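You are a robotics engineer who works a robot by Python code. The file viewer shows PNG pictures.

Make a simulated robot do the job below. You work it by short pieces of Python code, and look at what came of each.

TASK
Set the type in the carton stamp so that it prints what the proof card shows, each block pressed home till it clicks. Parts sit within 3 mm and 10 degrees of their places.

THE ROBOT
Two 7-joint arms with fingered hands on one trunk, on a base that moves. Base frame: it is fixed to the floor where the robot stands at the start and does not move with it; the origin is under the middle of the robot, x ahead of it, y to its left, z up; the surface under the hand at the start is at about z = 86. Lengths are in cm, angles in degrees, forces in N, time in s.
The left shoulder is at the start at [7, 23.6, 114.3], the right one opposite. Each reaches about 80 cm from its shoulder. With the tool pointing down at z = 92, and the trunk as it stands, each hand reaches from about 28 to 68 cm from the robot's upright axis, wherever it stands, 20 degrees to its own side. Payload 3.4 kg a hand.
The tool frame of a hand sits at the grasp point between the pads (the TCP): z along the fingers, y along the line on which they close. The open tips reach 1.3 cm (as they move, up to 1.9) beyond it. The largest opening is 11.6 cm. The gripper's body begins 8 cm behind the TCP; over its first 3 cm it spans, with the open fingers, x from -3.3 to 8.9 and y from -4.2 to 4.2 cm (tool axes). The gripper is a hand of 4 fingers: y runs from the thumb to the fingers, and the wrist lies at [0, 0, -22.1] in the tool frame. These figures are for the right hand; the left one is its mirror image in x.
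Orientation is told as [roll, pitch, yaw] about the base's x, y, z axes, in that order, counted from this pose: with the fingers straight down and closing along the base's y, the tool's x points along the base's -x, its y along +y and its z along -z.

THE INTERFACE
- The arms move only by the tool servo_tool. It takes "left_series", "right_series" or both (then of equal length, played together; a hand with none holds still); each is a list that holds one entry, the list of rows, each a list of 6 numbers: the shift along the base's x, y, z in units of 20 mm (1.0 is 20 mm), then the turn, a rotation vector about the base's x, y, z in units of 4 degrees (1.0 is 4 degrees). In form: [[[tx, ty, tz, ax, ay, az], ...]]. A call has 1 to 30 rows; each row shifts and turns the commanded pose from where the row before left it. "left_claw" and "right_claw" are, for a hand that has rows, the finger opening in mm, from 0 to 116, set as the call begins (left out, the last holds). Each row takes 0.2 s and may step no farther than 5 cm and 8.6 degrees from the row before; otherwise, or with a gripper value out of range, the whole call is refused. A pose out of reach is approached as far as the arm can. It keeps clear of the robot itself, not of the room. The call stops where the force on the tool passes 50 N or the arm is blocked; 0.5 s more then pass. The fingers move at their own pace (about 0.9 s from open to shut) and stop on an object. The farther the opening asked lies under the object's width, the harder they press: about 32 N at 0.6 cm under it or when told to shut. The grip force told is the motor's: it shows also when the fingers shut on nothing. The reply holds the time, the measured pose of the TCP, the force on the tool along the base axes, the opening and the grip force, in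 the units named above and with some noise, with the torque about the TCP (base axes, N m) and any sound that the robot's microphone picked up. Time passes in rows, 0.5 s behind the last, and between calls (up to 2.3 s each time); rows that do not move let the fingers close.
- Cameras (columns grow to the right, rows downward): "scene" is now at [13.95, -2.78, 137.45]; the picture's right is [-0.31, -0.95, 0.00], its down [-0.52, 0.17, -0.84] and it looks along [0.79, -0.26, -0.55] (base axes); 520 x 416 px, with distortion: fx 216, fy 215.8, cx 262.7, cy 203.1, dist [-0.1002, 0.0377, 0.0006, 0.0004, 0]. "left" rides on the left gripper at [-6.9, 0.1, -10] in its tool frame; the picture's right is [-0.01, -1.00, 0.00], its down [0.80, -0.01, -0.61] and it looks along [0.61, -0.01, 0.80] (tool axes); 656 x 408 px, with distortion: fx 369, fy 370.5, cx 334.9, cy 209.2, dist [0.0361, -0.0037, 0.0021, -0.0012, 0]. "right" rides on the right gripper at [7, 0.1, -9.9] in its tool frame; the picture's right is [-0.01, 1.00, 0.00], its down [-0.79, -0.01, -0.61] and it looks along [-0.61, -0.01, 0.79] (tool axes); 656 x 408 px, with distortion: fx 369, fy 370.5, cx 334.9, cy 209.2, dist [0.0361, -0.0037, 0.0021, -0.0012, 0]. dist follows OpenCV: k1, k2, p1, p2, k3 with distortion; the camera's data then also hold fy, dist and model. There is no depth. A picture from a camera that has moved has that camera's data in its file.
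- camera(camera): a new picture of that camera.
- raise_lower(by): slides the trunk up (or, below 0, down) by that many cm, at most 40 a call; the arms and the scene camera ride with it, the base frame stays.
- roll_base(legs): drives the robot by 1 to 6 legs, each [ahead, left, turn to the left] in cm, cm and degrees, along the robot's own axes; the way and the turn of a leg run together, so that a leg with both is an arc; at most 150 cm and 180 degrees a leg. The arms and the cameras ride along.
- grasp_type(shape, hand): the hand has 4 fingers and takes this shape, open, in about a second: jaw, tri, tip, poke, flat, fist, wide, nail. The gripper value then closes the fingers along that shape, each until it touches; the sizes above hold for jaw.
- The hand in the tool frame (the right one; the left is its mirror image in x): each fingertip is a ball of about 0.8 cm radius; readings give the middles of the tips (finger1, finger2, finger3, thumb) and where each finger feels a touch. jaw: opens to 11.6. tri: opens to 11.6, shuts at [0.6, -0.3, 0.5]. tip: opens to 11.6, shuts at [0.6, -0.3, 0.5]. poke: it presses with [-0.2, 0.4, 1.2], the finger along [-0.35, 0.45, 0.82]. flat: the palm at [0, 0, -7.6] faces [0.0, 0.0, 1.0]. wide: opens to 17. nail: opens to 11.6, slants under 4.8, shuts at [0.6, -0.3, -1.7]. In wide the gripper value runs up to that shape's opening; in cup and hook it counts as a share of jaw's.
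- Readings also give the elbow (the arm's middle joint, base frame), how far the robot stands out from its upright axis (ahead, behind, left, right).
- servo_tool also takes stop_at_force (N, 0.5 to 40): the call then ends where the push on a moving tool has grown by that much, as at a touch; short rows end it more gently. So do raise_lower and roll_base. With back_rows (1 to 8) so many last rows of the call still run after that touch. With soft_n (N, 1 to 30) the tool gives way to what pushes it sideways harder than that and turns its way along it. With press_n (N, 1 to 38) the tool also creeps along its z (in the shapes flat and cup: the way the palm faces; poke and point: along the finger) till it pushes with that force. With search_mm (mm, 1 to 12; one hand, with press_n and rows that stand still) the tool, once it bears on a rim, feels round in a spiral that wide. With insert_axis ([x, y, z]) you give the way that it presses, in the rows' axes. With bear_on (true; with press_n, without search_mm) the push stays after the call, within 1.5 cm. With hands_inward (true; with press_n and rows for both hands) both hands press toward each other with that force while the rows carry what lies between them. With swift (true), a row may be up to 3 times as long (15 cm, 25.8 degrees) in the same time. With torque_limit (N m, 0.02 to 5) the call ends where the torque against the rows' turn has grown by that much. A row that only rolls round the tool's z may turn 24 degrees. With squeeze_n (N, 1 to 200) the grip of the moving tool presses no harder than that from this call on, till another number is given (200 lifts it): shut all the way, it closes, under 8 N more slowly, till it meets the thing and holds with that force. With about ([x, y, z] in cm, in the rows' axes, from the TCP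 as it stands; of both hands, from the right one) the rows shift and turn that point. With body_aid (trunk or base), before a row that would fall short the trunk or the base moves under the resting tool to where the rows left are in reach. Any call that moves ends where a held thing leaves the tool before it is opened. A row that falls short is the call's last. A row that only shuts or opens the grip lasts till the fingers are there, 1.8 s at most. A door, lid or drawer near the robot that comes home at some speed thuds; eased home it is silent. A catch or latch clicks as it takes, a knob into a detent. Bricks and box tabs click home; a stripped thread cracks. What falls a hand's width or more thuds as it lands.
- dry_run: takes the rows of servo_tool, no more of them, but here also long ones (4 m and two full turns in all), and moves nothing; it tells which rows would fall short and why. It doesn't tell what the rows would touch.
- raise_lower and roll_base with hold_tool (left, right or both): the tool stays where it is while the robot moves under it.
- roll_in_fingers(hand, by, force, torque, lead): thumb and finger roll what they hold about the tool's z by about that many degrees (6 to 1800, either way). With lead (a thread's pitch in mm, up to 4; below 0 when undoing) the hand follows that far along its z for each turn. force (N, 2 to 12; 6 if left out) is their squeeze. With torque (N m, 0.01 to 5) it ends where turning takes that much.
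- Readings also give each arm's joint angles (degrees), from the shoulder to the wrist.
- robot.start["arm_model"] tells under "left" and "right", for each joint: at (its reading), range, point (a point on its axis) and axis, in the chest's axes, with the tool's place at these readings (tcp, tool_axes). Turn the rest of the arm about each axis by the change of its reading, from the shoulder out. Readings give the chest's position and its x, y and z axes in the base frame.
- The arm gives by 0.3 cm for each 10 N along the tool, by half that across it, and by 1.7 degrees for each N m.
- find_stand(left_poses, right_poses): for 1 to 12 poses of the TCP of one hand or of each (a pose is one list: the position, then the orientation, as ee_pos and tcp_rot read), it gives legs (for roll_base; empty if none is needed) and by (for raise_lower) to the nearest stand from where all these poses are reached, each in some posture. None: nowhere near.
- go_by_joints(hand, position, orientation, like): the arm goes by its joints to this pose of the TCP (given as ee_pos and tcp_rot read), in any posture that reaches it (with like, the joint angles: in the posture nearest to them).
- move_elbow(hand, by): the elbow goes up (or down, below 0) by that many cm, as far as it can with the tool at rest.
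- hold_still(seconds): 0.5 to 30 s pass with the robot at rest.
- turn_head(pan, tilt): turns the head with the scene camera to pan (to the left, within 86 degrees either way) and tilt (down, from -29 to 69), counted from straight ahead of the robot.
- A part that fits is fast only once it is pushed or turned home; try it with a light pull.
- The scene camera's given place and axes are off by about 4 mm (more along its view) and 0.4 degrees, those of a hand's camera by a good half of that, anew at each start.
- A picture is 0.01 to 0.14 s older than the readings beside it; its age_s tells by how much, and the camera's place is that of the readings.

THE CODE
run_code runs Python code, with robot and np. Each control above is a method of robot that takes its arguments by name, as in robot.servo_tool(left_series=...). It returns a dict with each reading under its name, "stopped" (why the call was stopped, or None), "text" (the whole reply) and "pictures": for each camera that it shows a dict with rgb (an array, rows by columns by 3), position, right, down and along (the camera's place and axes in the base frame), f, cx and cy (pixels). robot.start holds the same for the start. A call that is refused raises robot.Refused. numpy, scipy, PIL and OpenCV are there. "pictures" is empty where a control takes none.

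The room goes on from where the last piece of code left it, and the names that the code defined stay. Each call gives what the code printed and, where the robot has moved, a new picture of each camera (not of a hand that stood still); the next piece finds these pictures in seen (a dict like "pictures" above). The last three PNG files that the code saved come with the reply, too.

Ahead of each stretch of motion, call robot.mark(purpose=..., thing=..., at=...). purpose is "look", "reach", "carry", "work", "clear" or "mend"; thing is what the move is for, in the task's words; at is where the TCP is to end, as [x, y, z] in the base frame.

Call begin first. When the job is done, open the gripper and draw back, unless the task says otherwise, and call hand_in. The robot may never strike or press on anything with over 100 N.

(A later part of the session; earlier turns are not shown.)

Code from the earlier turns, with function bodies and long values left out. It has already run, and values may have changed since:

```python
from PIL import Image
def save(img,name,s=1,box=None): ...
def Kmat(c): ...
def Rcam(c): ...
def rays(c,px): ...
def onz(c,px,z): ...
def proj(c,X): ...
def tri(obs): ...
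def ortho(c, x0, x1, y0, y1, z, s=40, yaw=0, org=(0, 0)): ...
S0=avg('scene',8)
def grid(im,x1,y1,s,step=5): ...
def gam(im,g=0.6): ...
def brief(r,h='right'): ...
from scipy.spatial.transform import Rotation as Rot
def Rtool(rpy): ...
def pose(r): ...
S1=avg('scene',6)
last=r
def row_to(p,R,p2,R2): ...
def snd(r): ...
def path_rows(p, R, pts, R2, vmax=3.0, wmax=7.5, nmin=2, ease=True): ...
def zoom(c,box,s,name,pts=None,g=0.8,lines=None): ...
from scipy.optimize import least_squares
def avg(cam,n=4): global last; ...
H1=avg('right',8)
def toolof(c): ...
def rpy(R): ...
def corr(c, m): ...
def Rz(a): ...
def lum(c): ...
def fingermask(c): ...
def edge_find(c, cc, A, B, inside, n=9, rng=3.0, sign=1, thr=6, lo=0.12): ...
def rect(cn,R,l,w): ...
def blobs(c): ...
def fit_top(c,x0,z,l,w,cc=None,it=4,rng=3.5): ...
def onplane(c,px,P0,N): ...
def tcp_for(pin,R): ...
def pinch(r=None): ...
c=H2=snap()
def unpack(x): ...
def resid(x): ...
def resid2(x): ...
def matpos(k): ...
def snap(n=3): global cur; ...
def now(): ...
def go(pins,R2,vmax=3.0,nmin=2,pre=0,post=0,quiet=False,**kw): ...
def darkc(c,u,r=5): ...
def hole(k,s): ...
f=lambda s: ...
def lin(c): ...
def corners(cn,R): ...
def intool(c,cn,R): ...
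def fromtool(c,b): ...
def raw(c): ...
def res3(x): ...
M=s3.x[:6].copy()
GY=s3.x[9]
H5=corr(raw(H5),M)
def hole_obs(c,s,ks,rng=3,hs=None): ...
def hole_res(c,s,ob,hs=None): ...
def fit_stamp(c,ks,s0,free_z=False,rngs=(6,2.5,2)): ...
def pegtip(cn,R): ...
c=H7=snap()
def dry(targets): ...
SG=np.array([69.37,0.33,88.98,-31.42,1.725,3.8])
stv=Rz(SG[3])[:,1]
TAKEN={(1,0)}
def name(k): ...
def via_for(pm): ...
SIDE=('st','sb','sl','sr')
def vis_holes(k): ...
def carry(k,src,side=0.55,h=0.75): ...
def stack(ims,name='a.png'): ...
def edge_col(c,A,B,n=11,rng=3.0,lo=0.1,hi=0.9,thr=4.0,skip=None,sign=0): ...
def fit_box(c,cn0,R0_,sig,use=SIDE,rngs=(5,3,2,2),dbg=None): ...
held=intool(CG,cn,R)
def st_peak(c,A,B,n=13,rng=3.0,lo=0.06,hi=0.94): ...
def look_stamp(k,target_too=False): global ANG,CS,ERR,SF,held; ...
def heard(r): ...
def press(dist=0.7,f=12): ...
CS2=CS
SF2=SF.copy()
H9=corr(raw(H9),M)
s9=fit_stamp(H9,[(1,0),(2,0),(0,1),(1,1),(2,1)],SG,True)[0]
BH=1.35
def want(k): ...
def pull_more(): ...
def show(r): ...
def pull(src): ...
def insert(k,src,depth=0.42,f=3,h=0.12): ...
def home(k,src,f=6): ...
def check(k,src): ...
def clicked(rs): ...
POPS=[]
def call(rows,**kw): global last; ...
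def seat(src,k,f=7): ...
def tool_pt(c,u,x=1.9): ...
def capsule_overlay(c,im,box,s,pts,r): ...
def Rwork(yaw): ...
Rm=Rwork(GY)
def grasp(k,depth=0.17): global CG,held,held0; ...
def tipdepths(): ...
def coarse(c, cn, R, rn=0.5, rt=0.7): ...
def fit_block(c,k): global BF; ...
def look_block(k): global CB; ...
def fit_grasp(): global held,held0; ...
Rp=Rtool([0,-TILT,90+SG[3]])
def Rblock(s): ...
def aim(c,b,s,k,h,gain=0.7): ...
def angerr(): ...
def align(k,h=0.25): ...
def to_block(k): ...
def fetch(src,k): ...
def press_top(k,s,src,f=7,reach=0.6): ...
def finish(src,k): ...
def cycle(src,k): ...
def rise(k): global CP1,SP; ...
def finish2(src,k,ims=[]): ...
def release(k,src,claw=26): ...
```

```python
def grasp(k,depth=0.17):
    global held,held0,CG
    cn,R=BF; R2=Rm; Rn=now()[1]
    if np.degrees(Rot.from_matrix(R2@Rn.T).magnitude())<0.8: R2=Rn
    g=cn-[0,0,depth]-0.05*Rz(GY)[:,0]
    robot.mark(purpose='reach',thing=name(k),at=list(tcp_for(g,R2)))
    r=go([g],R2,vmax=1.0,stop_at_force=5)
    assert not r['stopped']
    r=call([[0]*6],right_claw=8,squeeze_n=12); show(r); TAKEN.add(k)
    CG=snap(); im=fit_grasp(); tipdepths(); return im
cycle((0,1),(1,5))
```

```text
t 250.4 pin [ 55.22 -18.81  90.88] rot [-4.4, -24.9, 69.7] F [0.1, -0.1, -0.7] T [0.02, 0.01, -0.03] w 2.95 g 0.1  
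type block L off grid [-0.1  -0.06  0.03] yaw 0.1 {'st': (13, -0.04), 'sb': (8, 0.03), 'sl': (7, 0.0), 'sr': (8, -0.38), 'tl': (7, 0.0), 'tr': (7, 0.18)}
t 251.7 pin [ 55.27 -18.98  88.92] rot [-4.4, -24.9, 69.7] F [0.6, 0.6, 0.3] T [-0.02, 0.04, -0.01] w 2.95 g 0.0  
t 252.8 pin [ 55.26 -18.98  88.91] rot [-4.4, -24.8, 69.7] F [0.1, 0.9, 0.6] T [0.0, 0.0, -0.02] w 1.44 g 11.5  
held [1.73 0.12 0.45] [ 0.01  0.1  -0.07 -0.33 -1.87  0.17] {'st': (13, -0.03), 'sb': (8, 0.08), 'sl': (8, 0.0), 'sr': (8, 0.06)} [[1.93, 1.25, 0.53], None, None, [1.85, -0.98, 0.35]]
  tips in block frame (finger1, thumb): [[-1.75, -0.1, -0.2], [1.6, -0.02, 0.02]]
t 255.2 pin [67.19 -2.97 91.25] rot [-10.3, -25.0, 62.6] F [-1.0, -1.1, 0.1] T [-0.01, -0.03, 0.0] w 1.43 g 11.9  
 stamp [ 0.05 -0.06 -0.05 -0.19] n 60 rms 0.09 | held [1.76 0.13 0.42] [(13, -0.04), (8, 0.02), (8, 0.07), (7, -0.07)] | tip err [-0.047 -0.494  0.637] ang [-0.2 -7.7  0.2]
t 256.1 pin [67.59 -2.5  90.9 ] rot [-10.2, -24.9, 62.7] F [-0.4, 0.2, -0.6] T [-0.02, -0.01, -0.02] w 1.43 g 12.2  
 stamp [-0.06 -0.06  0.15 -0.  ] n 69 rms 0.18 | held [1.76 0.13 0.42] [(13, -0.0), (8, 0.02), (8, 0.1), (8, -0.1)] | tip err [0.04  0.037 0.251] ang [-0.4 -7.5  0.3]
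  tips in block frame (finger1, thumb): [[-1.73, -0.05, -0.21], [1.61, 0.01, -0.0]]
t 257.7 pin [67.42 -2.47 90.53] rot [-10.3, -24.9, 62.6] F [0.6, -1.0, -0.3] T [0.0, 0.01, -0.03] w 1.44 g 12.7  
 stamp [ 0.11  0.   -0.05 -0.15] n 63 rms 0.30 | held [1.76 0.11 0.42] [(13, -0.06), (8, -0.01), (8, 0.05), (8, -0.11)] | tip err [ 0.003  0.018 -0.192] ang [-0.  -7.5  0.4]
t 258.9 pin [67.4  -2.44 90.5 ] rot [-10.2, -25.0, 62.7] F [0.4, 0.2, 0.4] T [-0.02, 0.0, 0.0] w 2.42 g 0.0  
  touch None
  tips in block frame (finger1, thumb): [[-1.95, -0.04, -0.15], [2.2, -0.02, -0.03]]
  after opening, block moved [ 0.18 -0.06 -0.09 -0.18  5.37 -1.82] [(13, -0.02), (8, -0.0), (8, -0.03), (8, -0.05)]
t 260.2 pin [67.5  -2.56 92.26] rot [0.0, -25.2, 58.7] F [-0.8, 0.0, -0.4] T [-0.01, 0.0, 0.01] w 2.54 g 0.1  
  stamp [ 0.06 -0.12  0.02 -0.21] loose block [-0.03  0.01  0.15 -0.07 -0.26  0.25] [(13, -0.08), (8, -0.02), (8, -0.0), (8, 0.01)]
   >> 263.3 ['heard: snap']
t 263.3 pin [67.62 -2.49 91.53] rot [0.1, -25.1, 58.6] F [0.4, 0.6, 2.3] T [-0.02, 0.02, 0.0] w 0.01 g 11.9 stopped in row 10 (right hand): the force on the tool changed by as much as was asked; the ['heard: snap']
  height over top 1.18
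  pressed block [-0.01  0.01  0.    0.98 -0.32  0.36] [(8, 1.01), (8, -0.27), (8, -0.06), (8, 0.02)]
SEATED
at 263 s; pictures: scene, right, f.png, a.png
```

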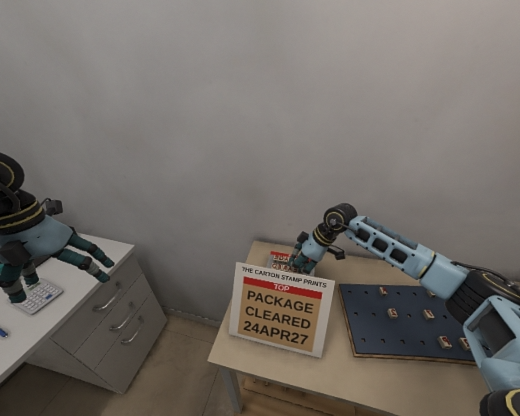

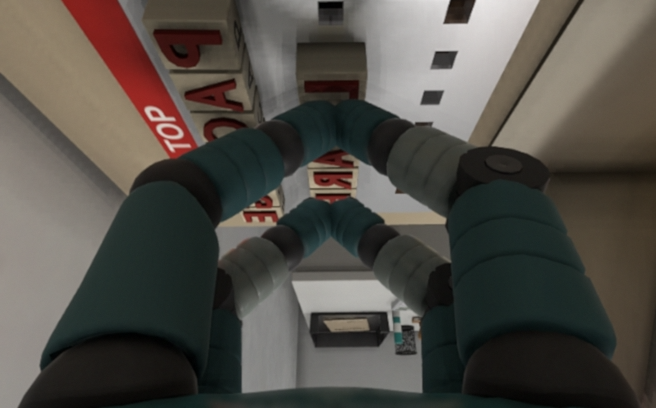

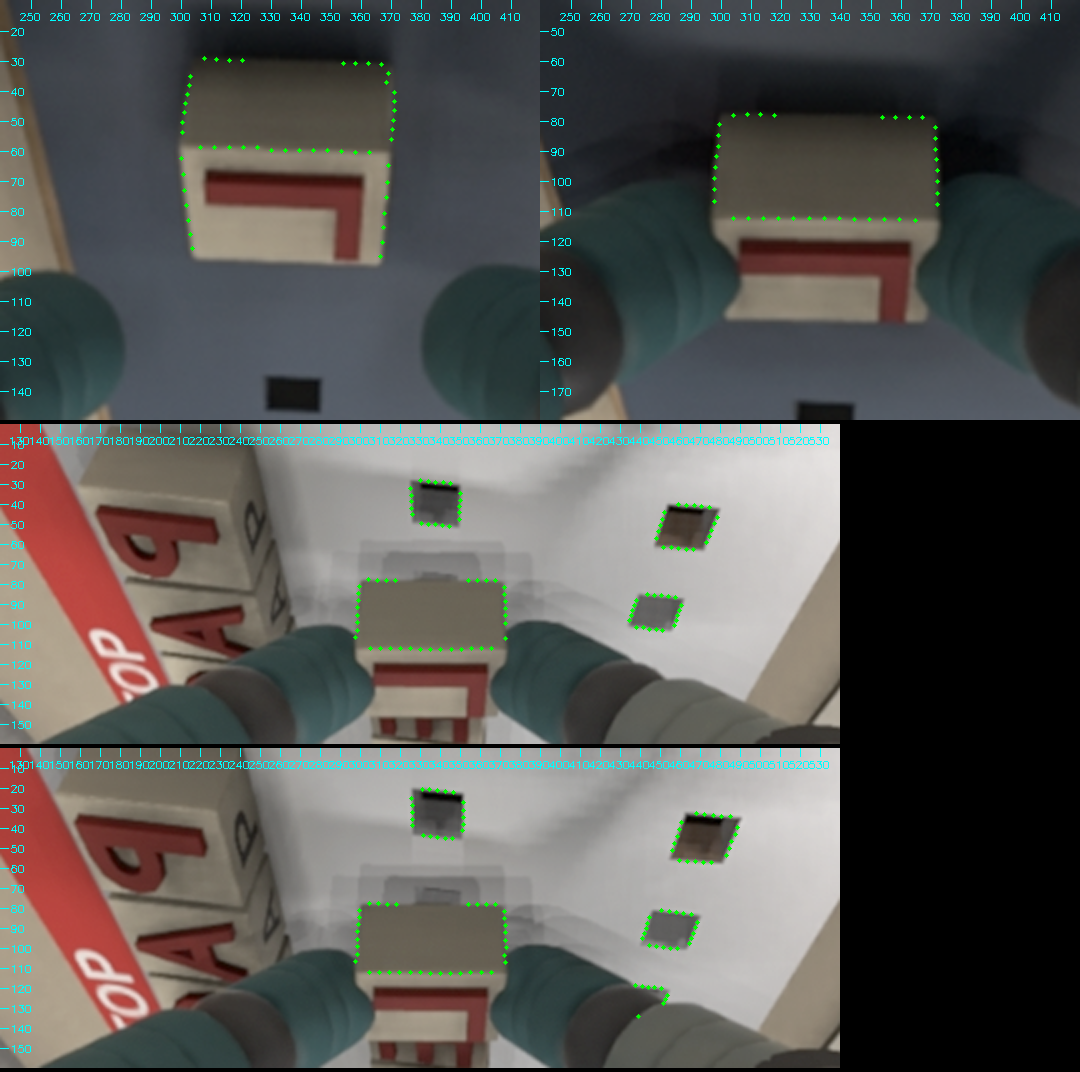

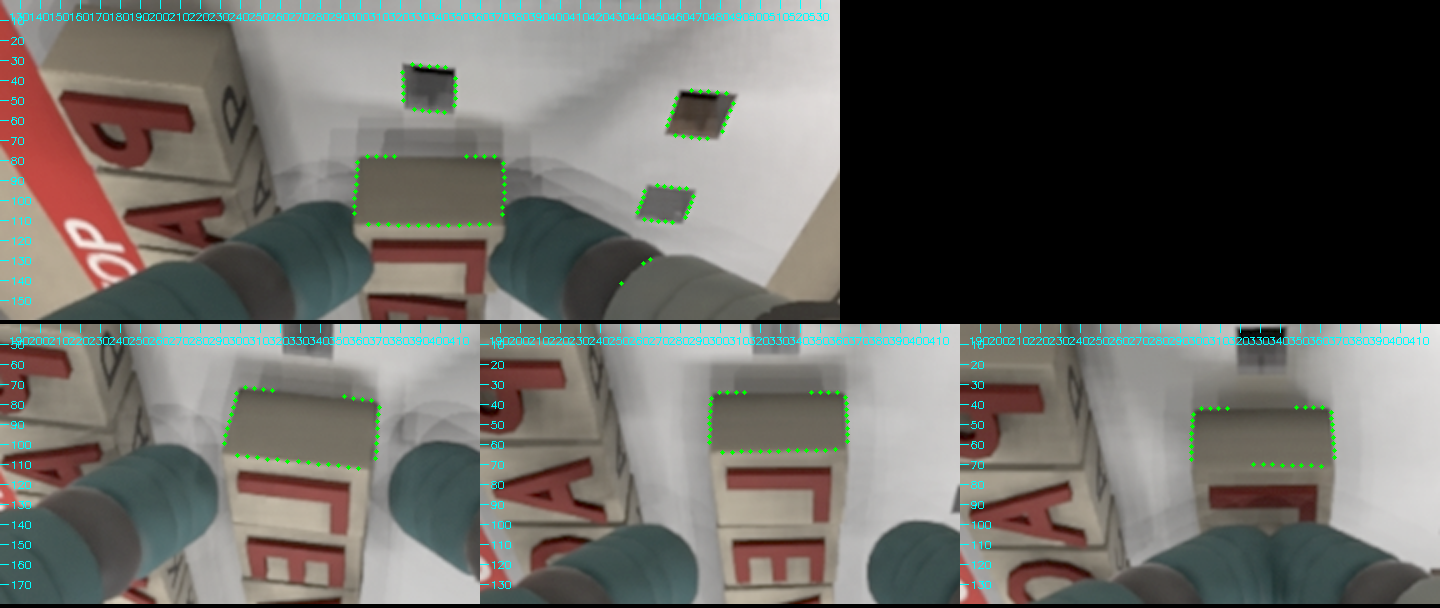

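```python
cN=snap(); sN=fit_stamp(cN,vis_holes((1,5)),SG,True,rngs=(7,3,2))[0]
ims=[]
for c_,s_ in ((CP1,SP),(cN,sN),(CS,SF)):
    im=ortho(c_,-10,10,-10,2,s_[2],s=35,yaw=s_[3],org=s_[:2]); ims.append(grid(gam(im,0.7),10,2,35,2))
Image.fromarray(np.hstack(ims)).save('a.png')
```

```text
at 263 s; pictures: a.png
```

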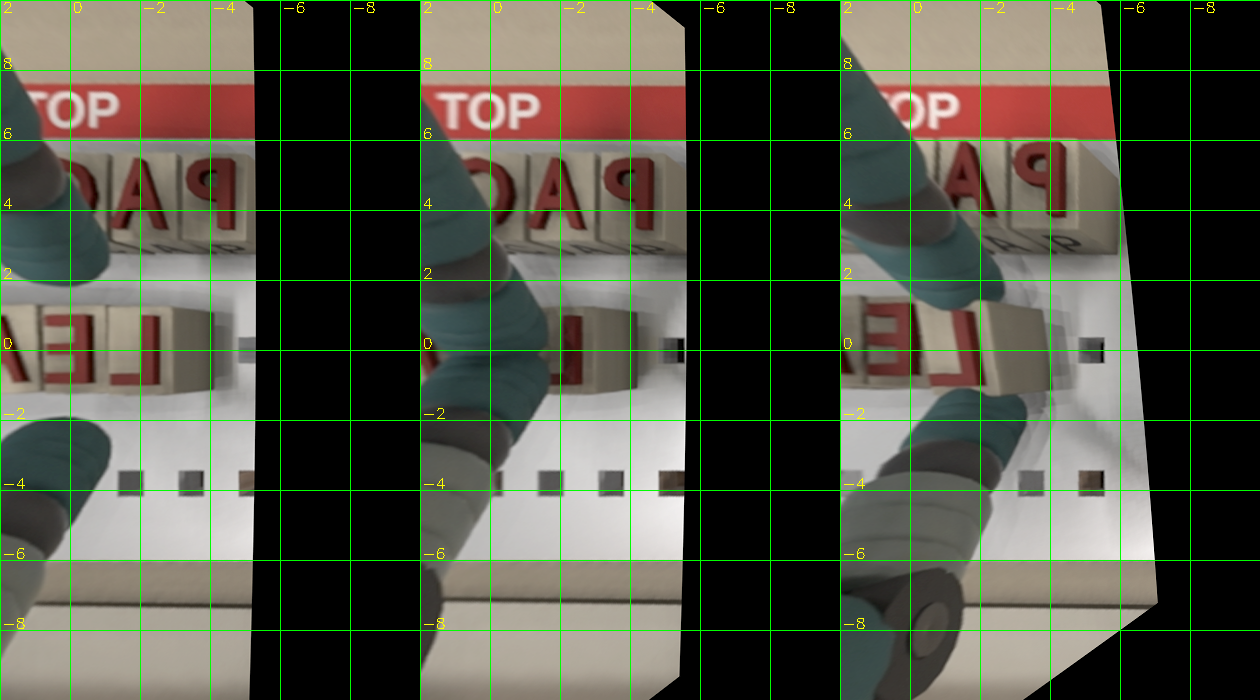

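```python
LINES={'near':(0,-6.0),'bar':(0,7.55)}   # axis, coordinate (stamp frame)
def line_obs(c,s,rng,names=None):
    ob=[]; Rr=Rz(s[3]); fm=fingermask(c)
    for nm,(ax,v) in LINES.items():
        if names and nm not in names: continue
        for w in np.arange(-7,7,0.5) if ax==0 else np.arange(-5.6,5.6,0.5):
            A=np.zeros(3); A[ax]=v; A[1-ax]=w; Bq=A.copy(); Bq[1-ax]=w+0.5
            a,b=s[:3]+Rr@A,s[:3]+Rr@Bq
            if (a-c['position'])@c['along']<3: continue
            u=proj(c,(a+b)/2)[0]
            if not(10<u[0]<646 and 8<u[1]<(125 if abs(u[0]-333)>170 else 60)): continue
            for s_,uu,nn in edge_col(c,a,b,1,rng,.5,.5,thr=6): ob.append(((A+Bq)/2,uu,nn,nm))
    return ob
def line_res(c,s,ob):
    if not ob: return np.zeros(0)
    X=s[:3]+np.array([o[0] for o in ob])@Rz(s[3]).T
    return np.sum((proj(c,X)-np.array([o[1] for o in ob]))*np.array([o[2] for o in ob]),1)
def calib_line(nm,views):
    ax,v=LINES[nm]; vals=[]
    for c_,s_ in views:
        ob=line_obs(c_,s_,4,[nm]); 
        if len(ob)<4: continue
        X=(onz(c_,[o[1] for o in ob],s_[2])-s_[:3])@Rz(s_[3]); print(nm,len(ob),X[:,ax].round(2)); vals.append(np.median(X[:,ax]))
    LINES[nm]=(ax,float(np.mean(vals))); print(nm,vals)
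vw=[(CP1,SP),(cN,sN),(CS,SF),(CS2,SF2),(H9,s9),(corr(raw(H7),M),fit_stamp(corr(raw(H7),M),[(1,0),(2,0),(0,1),(1,1),(2,1)],SG,True)[0])]
calib_line('near',vw); calib_line('bar',vw)
```

```text
near 4 [-6.01 -6.01 -6.01 -6.01]
near 4 [-6.   -6.01 -6.01 -6.  ]
near 9 [-6.   -6.   -6.   -6.   -6.   -6.01 -6.   -6.   -6.01]
near 5 [-6. -6. -6. -6. -6.]
near [np.float64(-6.010944172718608), np.float64(-6.004758665570932), np.float64(-6.002337385978352), np.float64(-6.001789838089816)]
bar 11 [7.62 7.62 7.62 7.62 7.62 7.62 7.62 7.62 7.37 7.63 7.38]
bar 9 [7.57 7.57 7.58 7.57 7.58 7.58 7.58 7.58 7.59]
bar 10 [7.57 7.57 7.57 7.58 7.58 7.58 7.58 7.58 7.58 7.34]
bar 4 [7.57 7.58 7.58 7.58]
bar [np.float64(7.61652027886378), np.float64(7.57630564712421), np.float64(7.577360626189009), np.float64(7.5784313132628744)]
at 263 s; pictures: none, as the robot has not moved
```

```python
LINES['near']=(0,-6.003); LINES['bar']=(0,7.58); LW={'near':0.5,'bar':2.5,'right':0.6}
def fit_stamp(c,ks,s0,free_z=False,rngs=(6,2.5,2)):
    s=s0.copy()
    for rng in rngs:
        ob=hole_obs(c,s,ks,rng); lo=line_obs(c,s,rng+1.5); w=np.array([LW[o[3]] for o in lo])
        nh=len(ob[0])
        if nh<8 and not any(o[3]=='right' for o in lo): return None
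        if nh==0: ob=[np.zeros((0,2)),np.zeros(0,int),np.zeros(0),np.zeros((0,2)),np.zeros((0,2))]
        sg=np.array([.3,.3,.1 if free_z else .002,0.3])
        q=least_squares(lambda y:np.r_[hole_res(c,np.r_[y,s0[4:]],ob)/0.4 if nh else [],line_res(c,np.r_[y,s0[4:]],lo)/w,(y-s0[:4])/sg],s[:4],loss='soft_l1')
        s=np.r_[q.x,s0[4:]]
    e=np.std(np.r_[hole_res(c,s,ob) if nh else [],line_res(c,s,[o for o in lo if o[3]!='bar'])])
    if lo: ob=list(ob); ob[3]=np.vstack([ob[3],[o[1] for o in lo]])
    return s,ob,e
s_=fit_stamp(CS,[(2,5)],SG,True,rngs=(7,3,2)); print((s_[0]-SF).round(3),s_[2])
s_=fit_stamp(CS,vis_holes((1,5)),SG,True,rngs=(7,3,2)); print((s_[0]-SF).round(3),s_[2])
VW=[]
_ls=look_stamp
def look_stamp(k,**kw):
    im=_ls(k,**kw); VW.append((CS,SF.copy(),k)); return im
cycle((1,6),(1,6))
```

```text
[-0.003  0.004  0.002  0.08   0.     0.   ] 0.09191284163602252
[-0.     0.001 -0.001  0.009  0.     0.   ] 0.2809341497944865
t 269.0 pin [ 39.57 -39.51  90.76] rot [-5.1, -24.9, 70.1] F [-0.1, -1.0, 0.4] T [-0.03, -0.04, 0.01] w 2.99 g 0.0  
type block C off grid [ 0.14 -0.01  0.12] yaw 0.1 {'st': (13, -0.17), 'sb': (8, 0.13), 'sl': (7, 0.14), 'sr': (7, -0.23), 'tl': (7, -0.03), 'tr': (7, 0.12)}
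t 270.3 pin [ 39.36 -39.53  88.91] rot [-5.1, -24.9, 70.1] F [-0.6, 0.4, 2.5] T [0.0, 0.12, 0.0] w 3.02 g 0.1  
t 271.4 pin [ 39.31 -39.45  88.7 ] rot [-5.1, -24.9, 70.1] F [-0.6, 0.7, 0.1] T [0.0, 0.0, 0.06] w 2.03 g 5.5  
held [ 1.77 -0.08  0.35] [-0.01 -0.02  0.02 -0.08 -0.34  1.31] {'st': (13, -0.02), 'sb': (8, 0.05), 'sl': (8, 0.01), 'sr': (8, 0.01)} [[1.86, 1.05, 0.52], None, None, [1.79, -1.17, 0.32]]
  tips in block frame (finger1, thumb): [[-1.54, -0.08, -0.2], [1.71, -0.02, 0.09]]
t 275.4 pin [66.12 -4.13 91.34] rot [-12.3, -24.6, 62.6] F [-0.4, -0.1, 0.4] T [0.01, -0.01, 0.0] w 1.58 g 4.6  
 stamp [-0.03 -0.04  0.03 -0.04] n 20 rms 0.06 | held [1.82 0.01 0.39] [(13, 0.06), (8, 0.02), (7, -0.06), (8, 0.01)] | tip err [-0.155 -0.391  0.709] ang [-0.2 -8.8  0.9]
t 276.3 pin [66.62 -3.86 90.86] rot [-10.8, -25.2, 61.2] F [-1.0, -0.5, -0.2] T [-0.04, -0.01, -0.01] w 1.61 g 5.5  
 stamp [ 0.17 -0.05  0.06 -0.16] n 33 rms 0.17 | held [1.83 0.   0.39] [(13, 0.06), (8, 0.09), (7, -0.07), (8, -0.02)] | tip err [0.063 0.109 0.291] ang [ 0.2 -7.3 -0.3]
  tips in block frame (finger1, thumb): [[-1.73, -0.05, -0.24], [1.66, -0.0, -0.01]]
t 278.6 pin [66.42 -3.81 90.19] rot [-10.8, -25.2, 61.2] F [-0.3, 1.0, 1.9] T [0.0, 0.04, 0.01] w 1.61 g 5.2  
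 stamp [ 0.02  0.09 -0.07  0.1 ] n 22 rms 0.44 | held [ 1.81 -0.02  0.36] [(13, 0.03), (8, 0.01), (8, -0.0), (6, -0.16)] | tip err [ 0.005  0.01  -0.304] ang [ 0.5 -6.9 -0.8]
t 280.1 pin [66.46 -3.99 90.3 ] rot [-10.8, -25.1, 61.2] F [1.3, 0.1, 2.2] T [-0.03, 0.05, 0.03] w 2.40 g 0.1  
  touch [[2.3, 2.21, 1.29], None, None, None]
  tips in block frame (finger1, thumb): [[-2.0, 0.05, -0.23], [1.93, -0.04, 0.0]]
  after opening, block moved [ 0.1  -0.01  0.02  0.32  4.52 -2.37] [(13, -0.11), (8, -0.06), (8, -0.0), (8, 0.03)]
t 281.4 pin [66.51 -3.94 92.12] rot [-0.2, -25.0, 58.6] F [0.5, -1.1, 0.1] T [-0.01, 0.03, -0.01] w 2.63 g 0.0  
  stamp [ 0.1  -0.02 -0.01 -0.15] loose block [-0.02  0.02  0.13  0.18 -0.36 -1.56] [(13, 0.08), (8, -0.01), (8, -0.04), (8, 0.0)]
   >> 284.6 ['heard: snap']
t 284.6 pin [66.72 -3.92 91.58] rot [0.0, -24.8, 58.5] F [0.3, -0.1, 2.9] T [0.0, 0.04, 0.02] w 0.00 g 9.9 stopped in row 10 (right hand): the force on the tool changed by as much as was asked; the ['heard: snap']
  height over top 1.26
  pressed block [-0.01  0.01  0.02  0.33 -0.04 -0.54] [(2, 0.94), (8, -0.02), (8, -0.08), (8, 0.08)]
SEATED
at 285 s; pictures: scene, right, f.png, a.png
```

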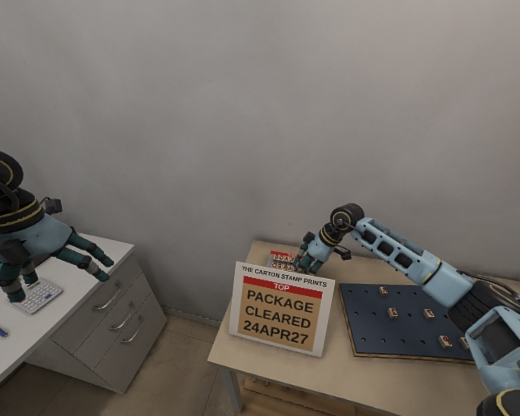

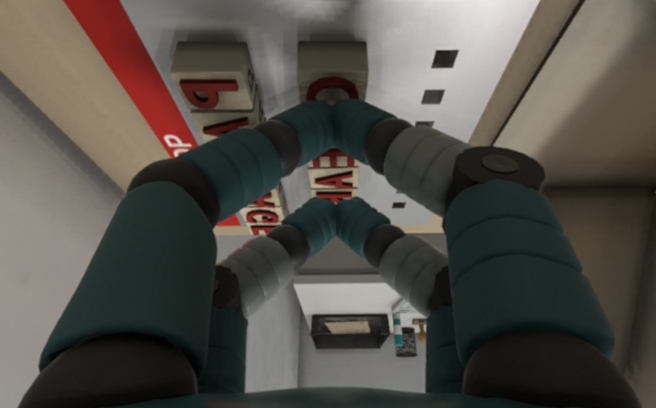

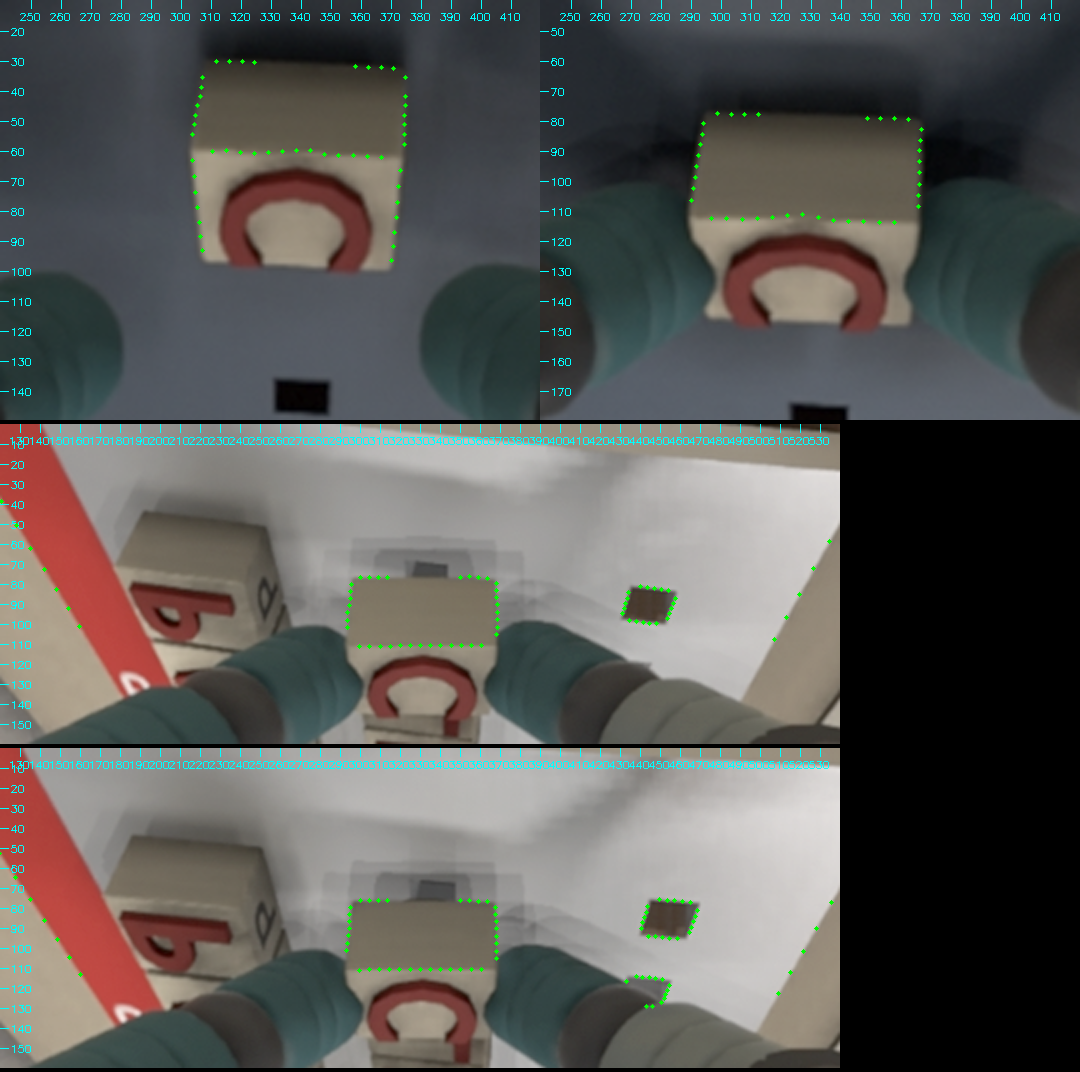

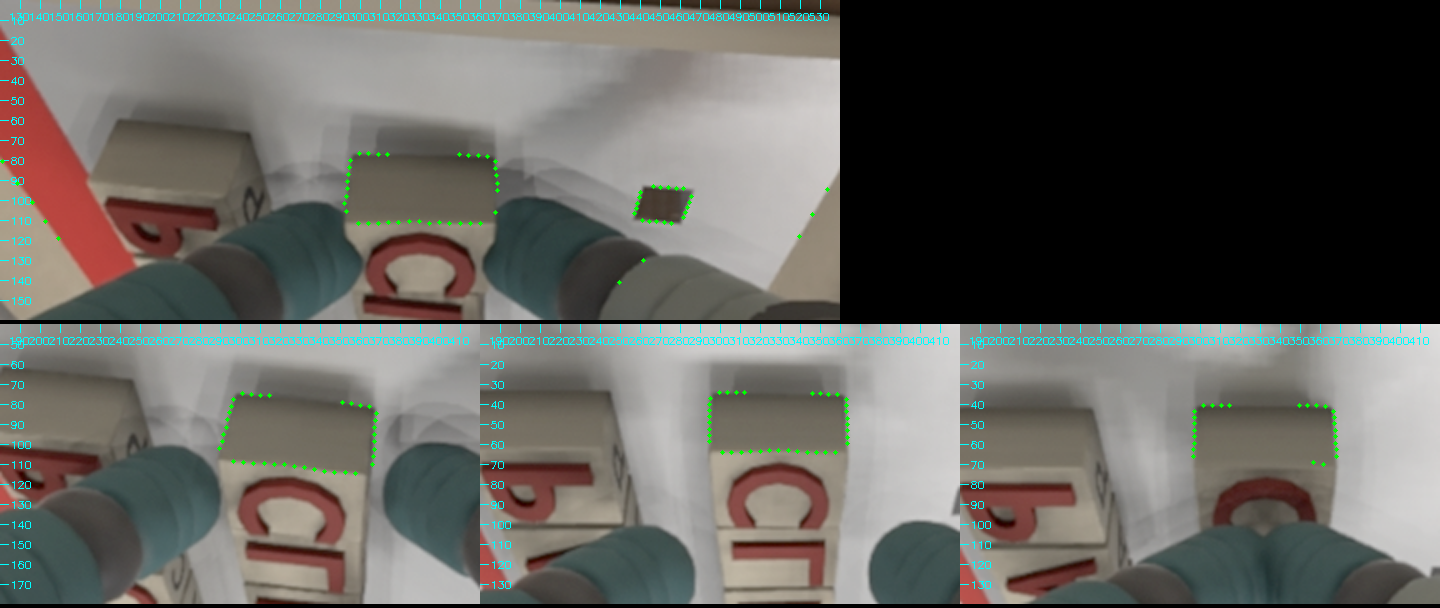

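```python
stack([np.hstack([zoom(S0,(115,210,145,235),12,None),zoom(S0,(195,225,225,250),12,None),zoom(S0,(190,303,220,328),12,None)]),np.hstack([zoom(S1,(222,250,252,275),12,None),zoom(S1,(320,268,350,293),12,None),zoom(S1,(305,345,335,370),12,None)])])
Sn=avg('scene',4)
p,R=now()
ax=np.array([p+R@np.array([0,0,-z]) for z in (8,11,14,17,22.1)])
im=zoom(Sn,(270,190,390,290),9,'b.png',pts=proj(Sn,np.vstack([ax]+[ax+R[:,1]*d for d in (4,-4)])),g=0.6)
LINES['right']=(1,-7.45); calib_line('right',[(c_,s_) for c_,s_,k_ in VW])
```

```text
numpy/_core/fromnumeric.py:3860: RuntimeWarning: Mean of empty slice.
  return _methods._mean(a, axis=axis, dtype=dtype,
numpy/_core/_methods.py:144: RuntimeWarning: invalid value encountered in scalar divide
  ret = ret.dtype.type(ret / rcount)
right []
at 285 s; pictures: a.png, b.png
```

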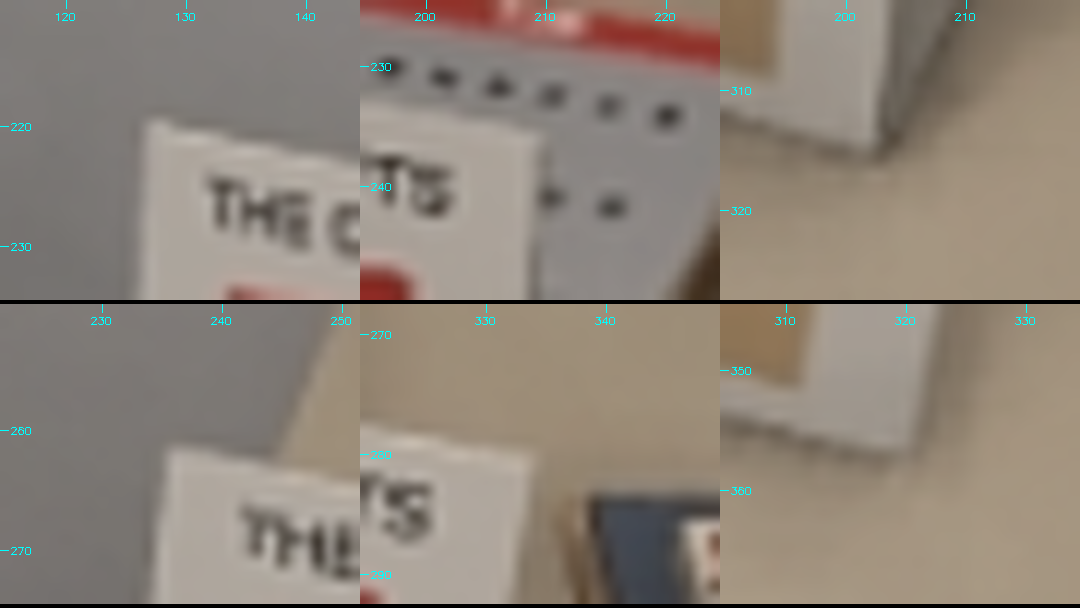

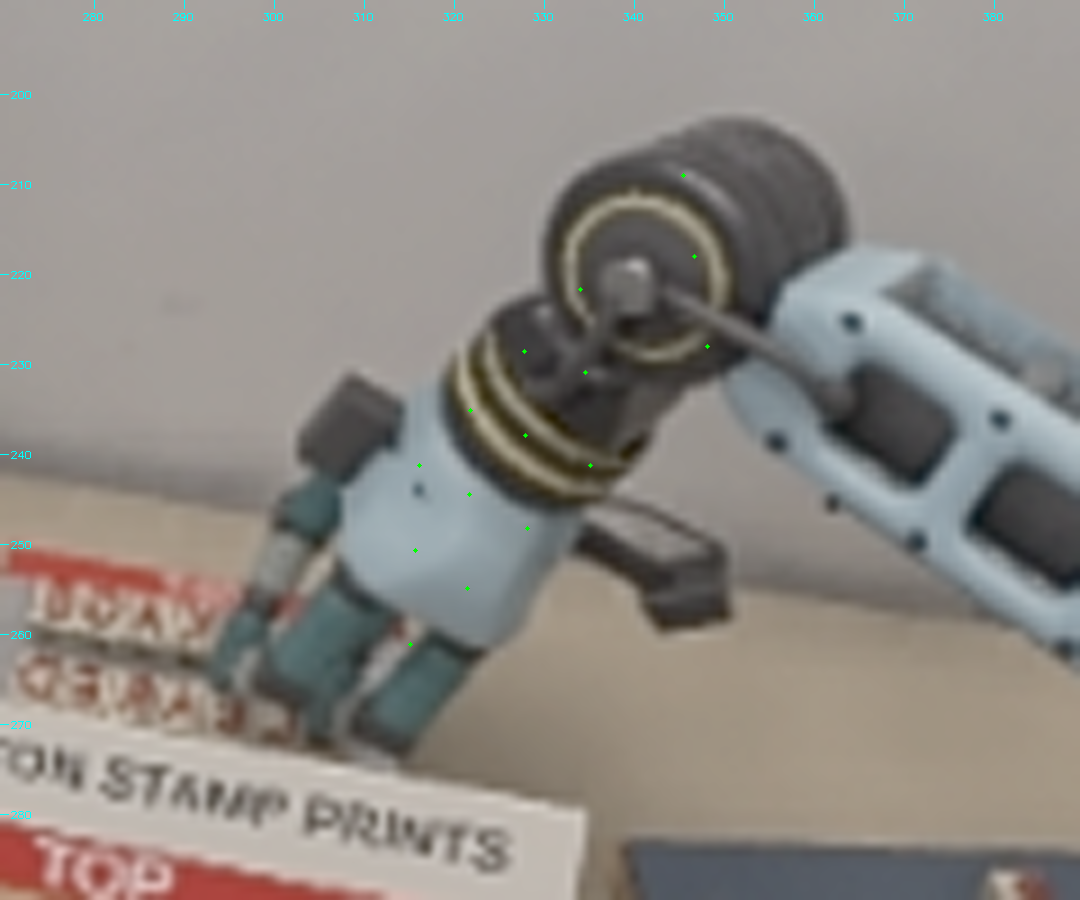

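```python
def st_(X): return (np.array(X)-SG[:3])@Rz(SG[3])
for nm,a,b in (('TL',(126.5,219.3),(235.3,261.2)),('TR',(209.8,235.5),(334.2,280.2)),('BR',(203,315.2),(320.2,356.6)),('hole(0,6)',(220,234),(305.7,265.2))):
    X,e=tri([(S0,a),(S1,b)]); print(nm,X.round(1),st_(X).round(1),e)
print(st_(hole((0,6),SG)))
for roll in (7,9,11,12.5):
    Rr=Rot.from_rotvec(-np.radians(roll)*stv).as_matrix()@Rp; p=tcp_for(hole((2,0),SG)+[0,0,1.5],Rr)
    print(roll,[st_(p+Rr@np.array(q)).round(1).tolist() for q in ([0,4.2,-8],[-3.3,4.2,-11],[0,3.3,-14],[0,3.3,-16],[0,4.5,-19],[1.9,6.6,-3.3])])
del LINES['right']
for c_,s_,k_ in VW:
    L=lum(c_); out=[]
    for u in (440,480,520):
        v=np.argmax(np.diff(L[:50,u]))+0.5; out.append(((onz(c_,[(u,v)],s_[2])[0]-s_[:3])@Rz(s_[3]))[1].round(2))
    print(out)
```

```text
TL [ 65.9  17.6 104.1] [-11.9  13.   15.1] [array([ 0.1, -0.1]), array([-0.1,  0.2])]
TR [ 53.2  -2.8 104. ] [-12.2 -11.1  15. ] [array([ 0.1, -0.1]), array([-0. ,  0.1])]
BR [44.9  2.4 86.3] [-21.9 -10.9  -2.7] [array([ 0.2, -0.4]), array([-0.1,  0.4])]
hole(0,6) [70.3 -6.1 89.1] [ 4.2 -5.   0.1] [array([ 0., -0.]), array([-0.,  0.])]
[ 3.8   -5.175  0.   ]
7 [[-9.0, 3.3, 9.4], [-9.5, 5.0, 13.5], [-8.8, 0.8, 14.9], [-9.0, -0.1, 16.7], [-10.5, -1.3, 19.3], [-10.8, 3.6, 4.1]]
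9 [[-9.3, 3.3, 9.2], [-9.9, 5.0, 13.3], [-9.2, 0.8, 14.8], [-9.5, -0.1, 16.5], [-11.1, -1.3, 19.0], [-10.9, 3.6, 3.9]]
11 [[-9.5, 3.3, 9.0], [-10.3, 5.0, 13.1], [-9.7, 0.8, 14.6], [-10.0, -0.1, 16.3], [-11.7, -1.3, 18.8], [-10.9, 3.6, 3.6]]
12.5 [[-9.7, 3.3, 8.9], [-10.6, 5.0, 12.9], [-10.0, 0.8, 14.4], [-10.4, -0.1, 16.2], [-12.2, -1.3, 18.6], [-11.0, 3.6, 3.4]]
[np.float64(-7.77), np.float64(-7.81), np.float64(-7.82)]
[np.float64(-7.27), np.float64(-7.83), np.float64(-7.83)]
[np.float64(-8.35), np.float64(-8.36), np.float64(-8.36)]
at 285 s; pictures: none, as the robot has not moved
```

```python
cH2=corr(H2,M); cH1=corr(H1,M); cNow=snap()
stack([np.hstack([zoom(cH1,(260,190,500,400),2,None,g=0.6),zoom(cH2,(260,150,500,400)[:1]+(190,500,400),2,None,g=0.6),zoom(H5,(260,190,500,400),2,None,g=0.6)])])
save(gam(cNow['rgb'],0.55),'b.png',2)
save(gam(VW[0][0]['rgb'],0.55),'c.png',2)
```

```text
at 285 s; pictures: a.png, b.png, c.png
```

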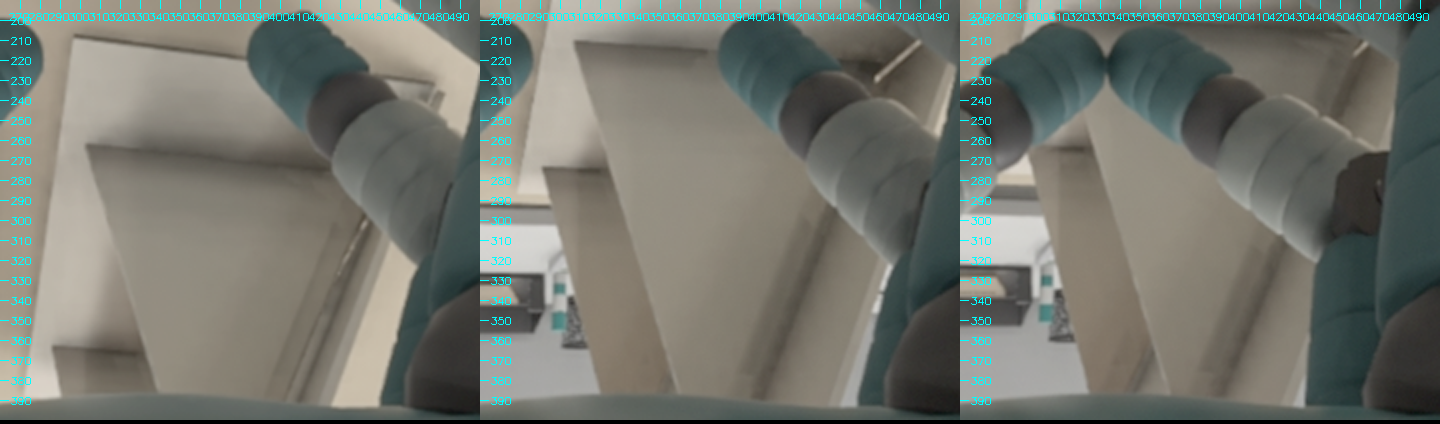

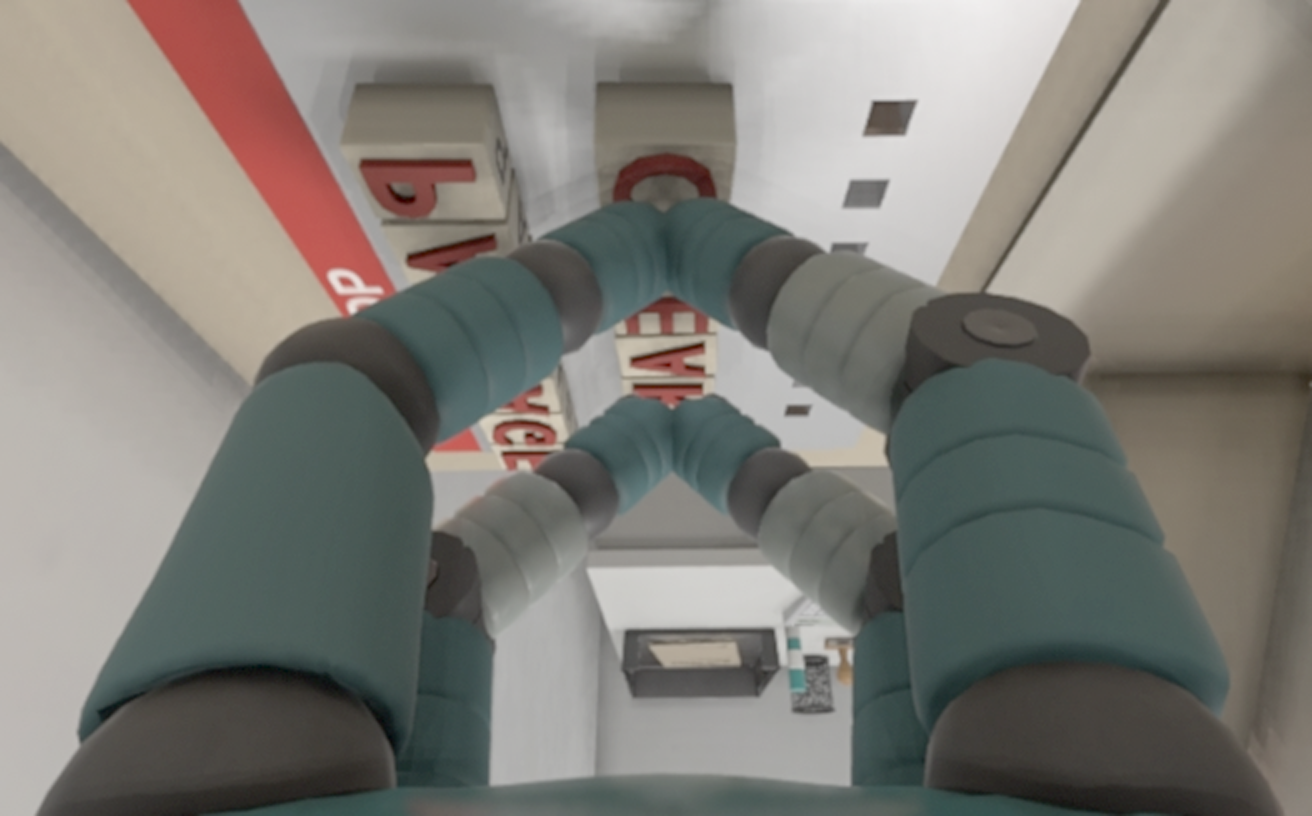

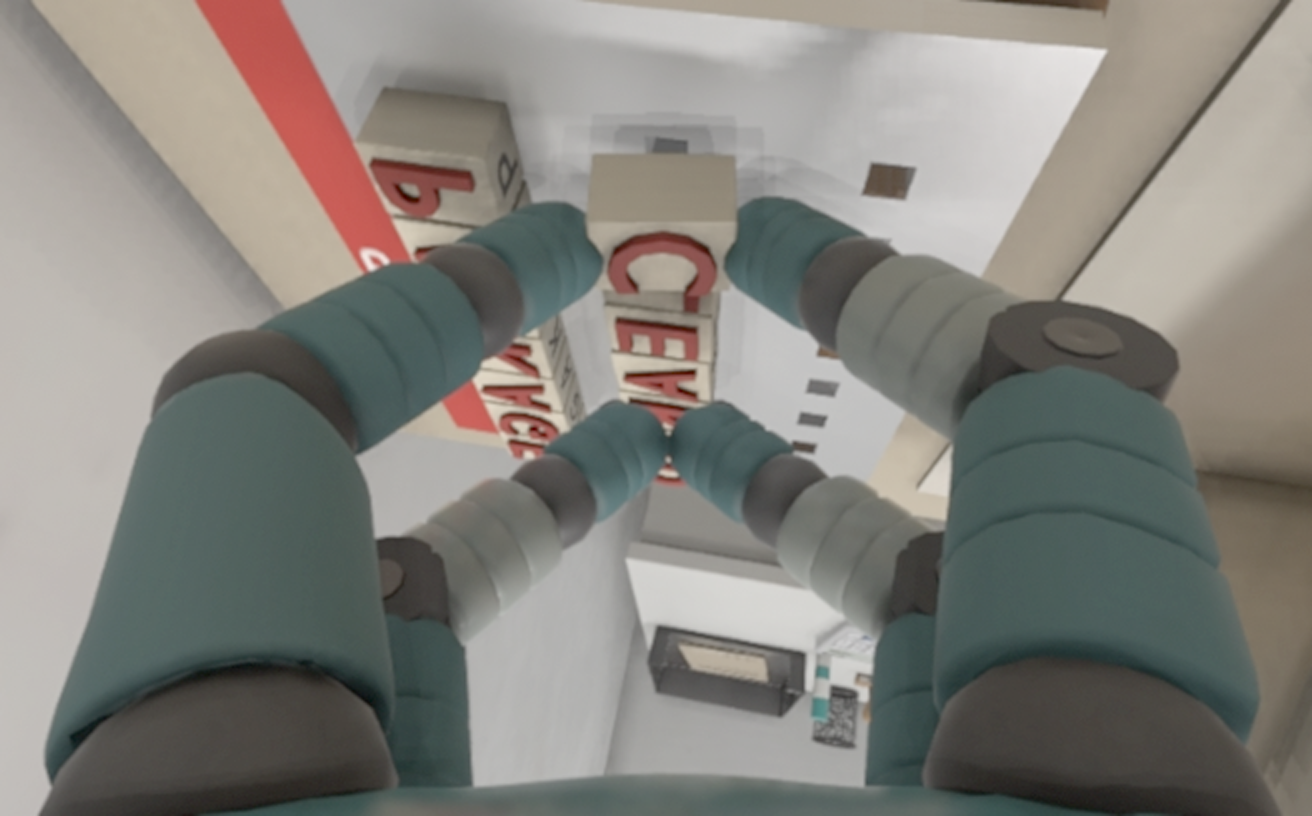

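```python
for nm,ob in (('right gusset foot',[(cH1,(302.5,261.5)),(cH2,(306.5,210.5))]),('left gusset foot',[(cH1,(286,362.5)),(cH2,(291,273.5)),(H5,(294,263))])):
    X,e=tri(ob); print(nm,st_(X).round(1),e,[st_(onz(c_,u,86.3)[0]).round(1) for c_,u in ob])
G1=st_(onz(cH2,(306.5,210.5),86.3)[0]); Pg=SG[:3]+Rz(SG[3])@G1
for c_,u in ((cH1,(339,386)),(cH2,(359,386)),(H5,(364,386))): print('rear edge',st_(onplane(c_,u,Pg,stv)[0]).round(1))
c_=VW[0][0]
print('knuckle',tool_pt(c_,[(540,168),(589,178)],x=2.9).round(2),tool_pt(c_,[(589,178)],x=1.9).round(2))
```

```text
right gusset foot [-10.2  -6.4  -2.5] [array([-0.2,  0. ]), array([ 0.2, -0. ])] [array([-10.3,  -6.2,  -2.7]), array([-10.3,  -6.1,  -2.7])]
left gusset foot [-10.1   7.4  -2.4] [array([-0.2,  0. ]), array([0.3, 0.1]), array([-0.2, -0.1])] [array([-10.1,   7.8,  -2.7]), array([-10.1,   8.2,  -2.7]), array([-10.1,   8.2,  -2.7])]
rear edge [-13.   -6.1   6.5]
rear edge [-13.5  -6.1   8.3]
rear edge [-13.8  -6.1   9.4]
knuckle [[ 2.9   4.18 -3.79]
 [ 2.9   4.92 -4.17]] [[ 1.9   6.15 -2.64]]
at 285 s; pictures: none, as the robot has not moved
```

```python
LINES['right']=(1,-7.82); calib_line('right',[(c_,s_) for c_,s_,k_ in VW])
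SG[:4]+=np.array([0.04,-0.03,0.02,-0.08]); sn=Rz(SG[3])[:,0]; stv=Rz(SG[3])[:,1]
def rise(k):
    global CP1,SP
    r=go([hole(k,SG)+[0,0,BH+2.0]],Rp,vmax=0.9)
    c=CP1=snap(); o=fit_stamp(c,vis_holes(k),SG,True,rngs=(7,3,2)); SP=o[0] if o else SG.copy(); d=[]
    c0=coarse(c,hole(k,SP)+[0,0,BH+0.13],Rz(SP[3]),0.25,0.3) if not o else hole(k,SP)+[0,0,BH+0.13]
    cn,R,x,info=fit_box(c,c0,Rz(SP[3]),[.1,.05,.2,2,3,3] if o else [.2,.2,.08,2,3,3],use=SIDE,rngs=(5,3,2,2),dbg=d)
    e=Rz(SP[3]).T@(cn-hole(k,SP)-[0,0,BH])
    print('  stamp',(SP-SG)[:4].round(2),'holes seen' if o else 'no holes','loose block',e.round(2),x[3:].round(1),[v for v in info.values()])
    good=info['sb'][0]>=6 and info['sl'][0]>=5 and info['sr'][0]>=5 and np.abs(e[:2]).max()<0.27 and -0.05<e[2]<0.3 and np.abs(x[3:]).max()<4
    if not o: SP[:2]+=(Rz(SP[3])@np.r_[e[:2],0])[:2]
    return zoom(c,(180,0,420,140),2,None,g=0.6,pts=d[0][0]),good
k=(2,0); src=(1,4); fetch(src,k)
```

```text
right 9 [-7.82 -7.82 -7.82 -7.82 -7.81 -7.82 -7.78 -7.82 -7.82]
right 15 [-7.81 -7.81 -7.82 -7.81 -7.82 -7.83 -7.83 -7.82 -7.83 -7.82 -7.83 -7.83
 -7.83 -7.84 -7.84]
right [np.float64(-7.819634144707623), np.float64(-7.826858109570383)]
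t 289.5 pin [ 43.21 -30.35  90.83] rot [-5.0, -24.9, 69.9] F [-0.5, 0.3, 0.4] T [-0.02, 0.01, 0.02] w 2.99 g 0.1  
type block 7 off grid [-0.1  -0.   -0.05] yaw 0.1 {'st': (13, -0.11), 'sb': (8, 0.07), 'sl': (7, -0.02), 'sr': (7, -0.35), 'tl': (7, -0.07), 'tr': (7, 0.29)}
t 290.8 pin [ 43.1  -30.13  88.88] rot [-5.0, -25.0, 70.0] F [-0.5, 0.2, 0.5] T [0.0, 0.06, 0.03] w 2.99 g 0.0  
t 291.9 pin [ 43.09 -30.12  88.85] rot [-5.0, -25.0, 70.0] F [0.1, 0.0, -0.9] T [0.0, -0.02, -0.02] w 1.70 g 12.0  
held [1.94 0.04 0.3 ] [-0.04  0.01 -0.02 -0.04 -2.74  0.4 ] {'st': (13, -0.06), 'sb': (8, 0.05), 'sl': (8, -0.07), 'sr': (8, -0.04)} [[1.94, 1.2, 0.55], None, None, [1.79, -1.12, 0.36]]
  tips in block frame (finger1, thumb): [[-1.6, 0.1, -0.1], [1.68, 0.08, 0.07]]
t 296.8 pin [68.43  6.26 91.5 ] rot [-9.5, -24.5, 62.0] F [0.5, 0.0, -0.7] T [-0.03, 0.0, 0.02] w 1.67 g 12.2  
 stamp [ 0.01 -0.    0.05 -0.03] n 20 rms 0.08 | held [1.97 0.05 0.33] [(13, 0.03), (8, -0.04), (8, 0.05), (7, 0.04)] | tip err [ 0.096 -0.718  0.856] ang [-0.1 -7.7  0.3]
t 298.6 pin [68.61  7.1  90.94] rot [-9.5, -24.5, 62.0] F [1.2, -0.5, 0.5] T [0.0, 0.0, -0.02] w 1.67 g 12.2  
 stamp [ 0.01  0.09  0.11 -0.08] n 20 rms 0.09 | held [1.97 0.05 0.32] [(13, -0.02), (8, -0.13), (8, 0.09), (8, -0.04)] | tip err [-0.159  0.053  0.287] ang [ 0.1 -7.6  0.1]
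  tips in block frame (finger1, thumb): [[-1.6, 0.12, -0.06], [1.69, 0.1, 0.07]]
at 299 s; pictures: scene, right, a.png, f.png
```

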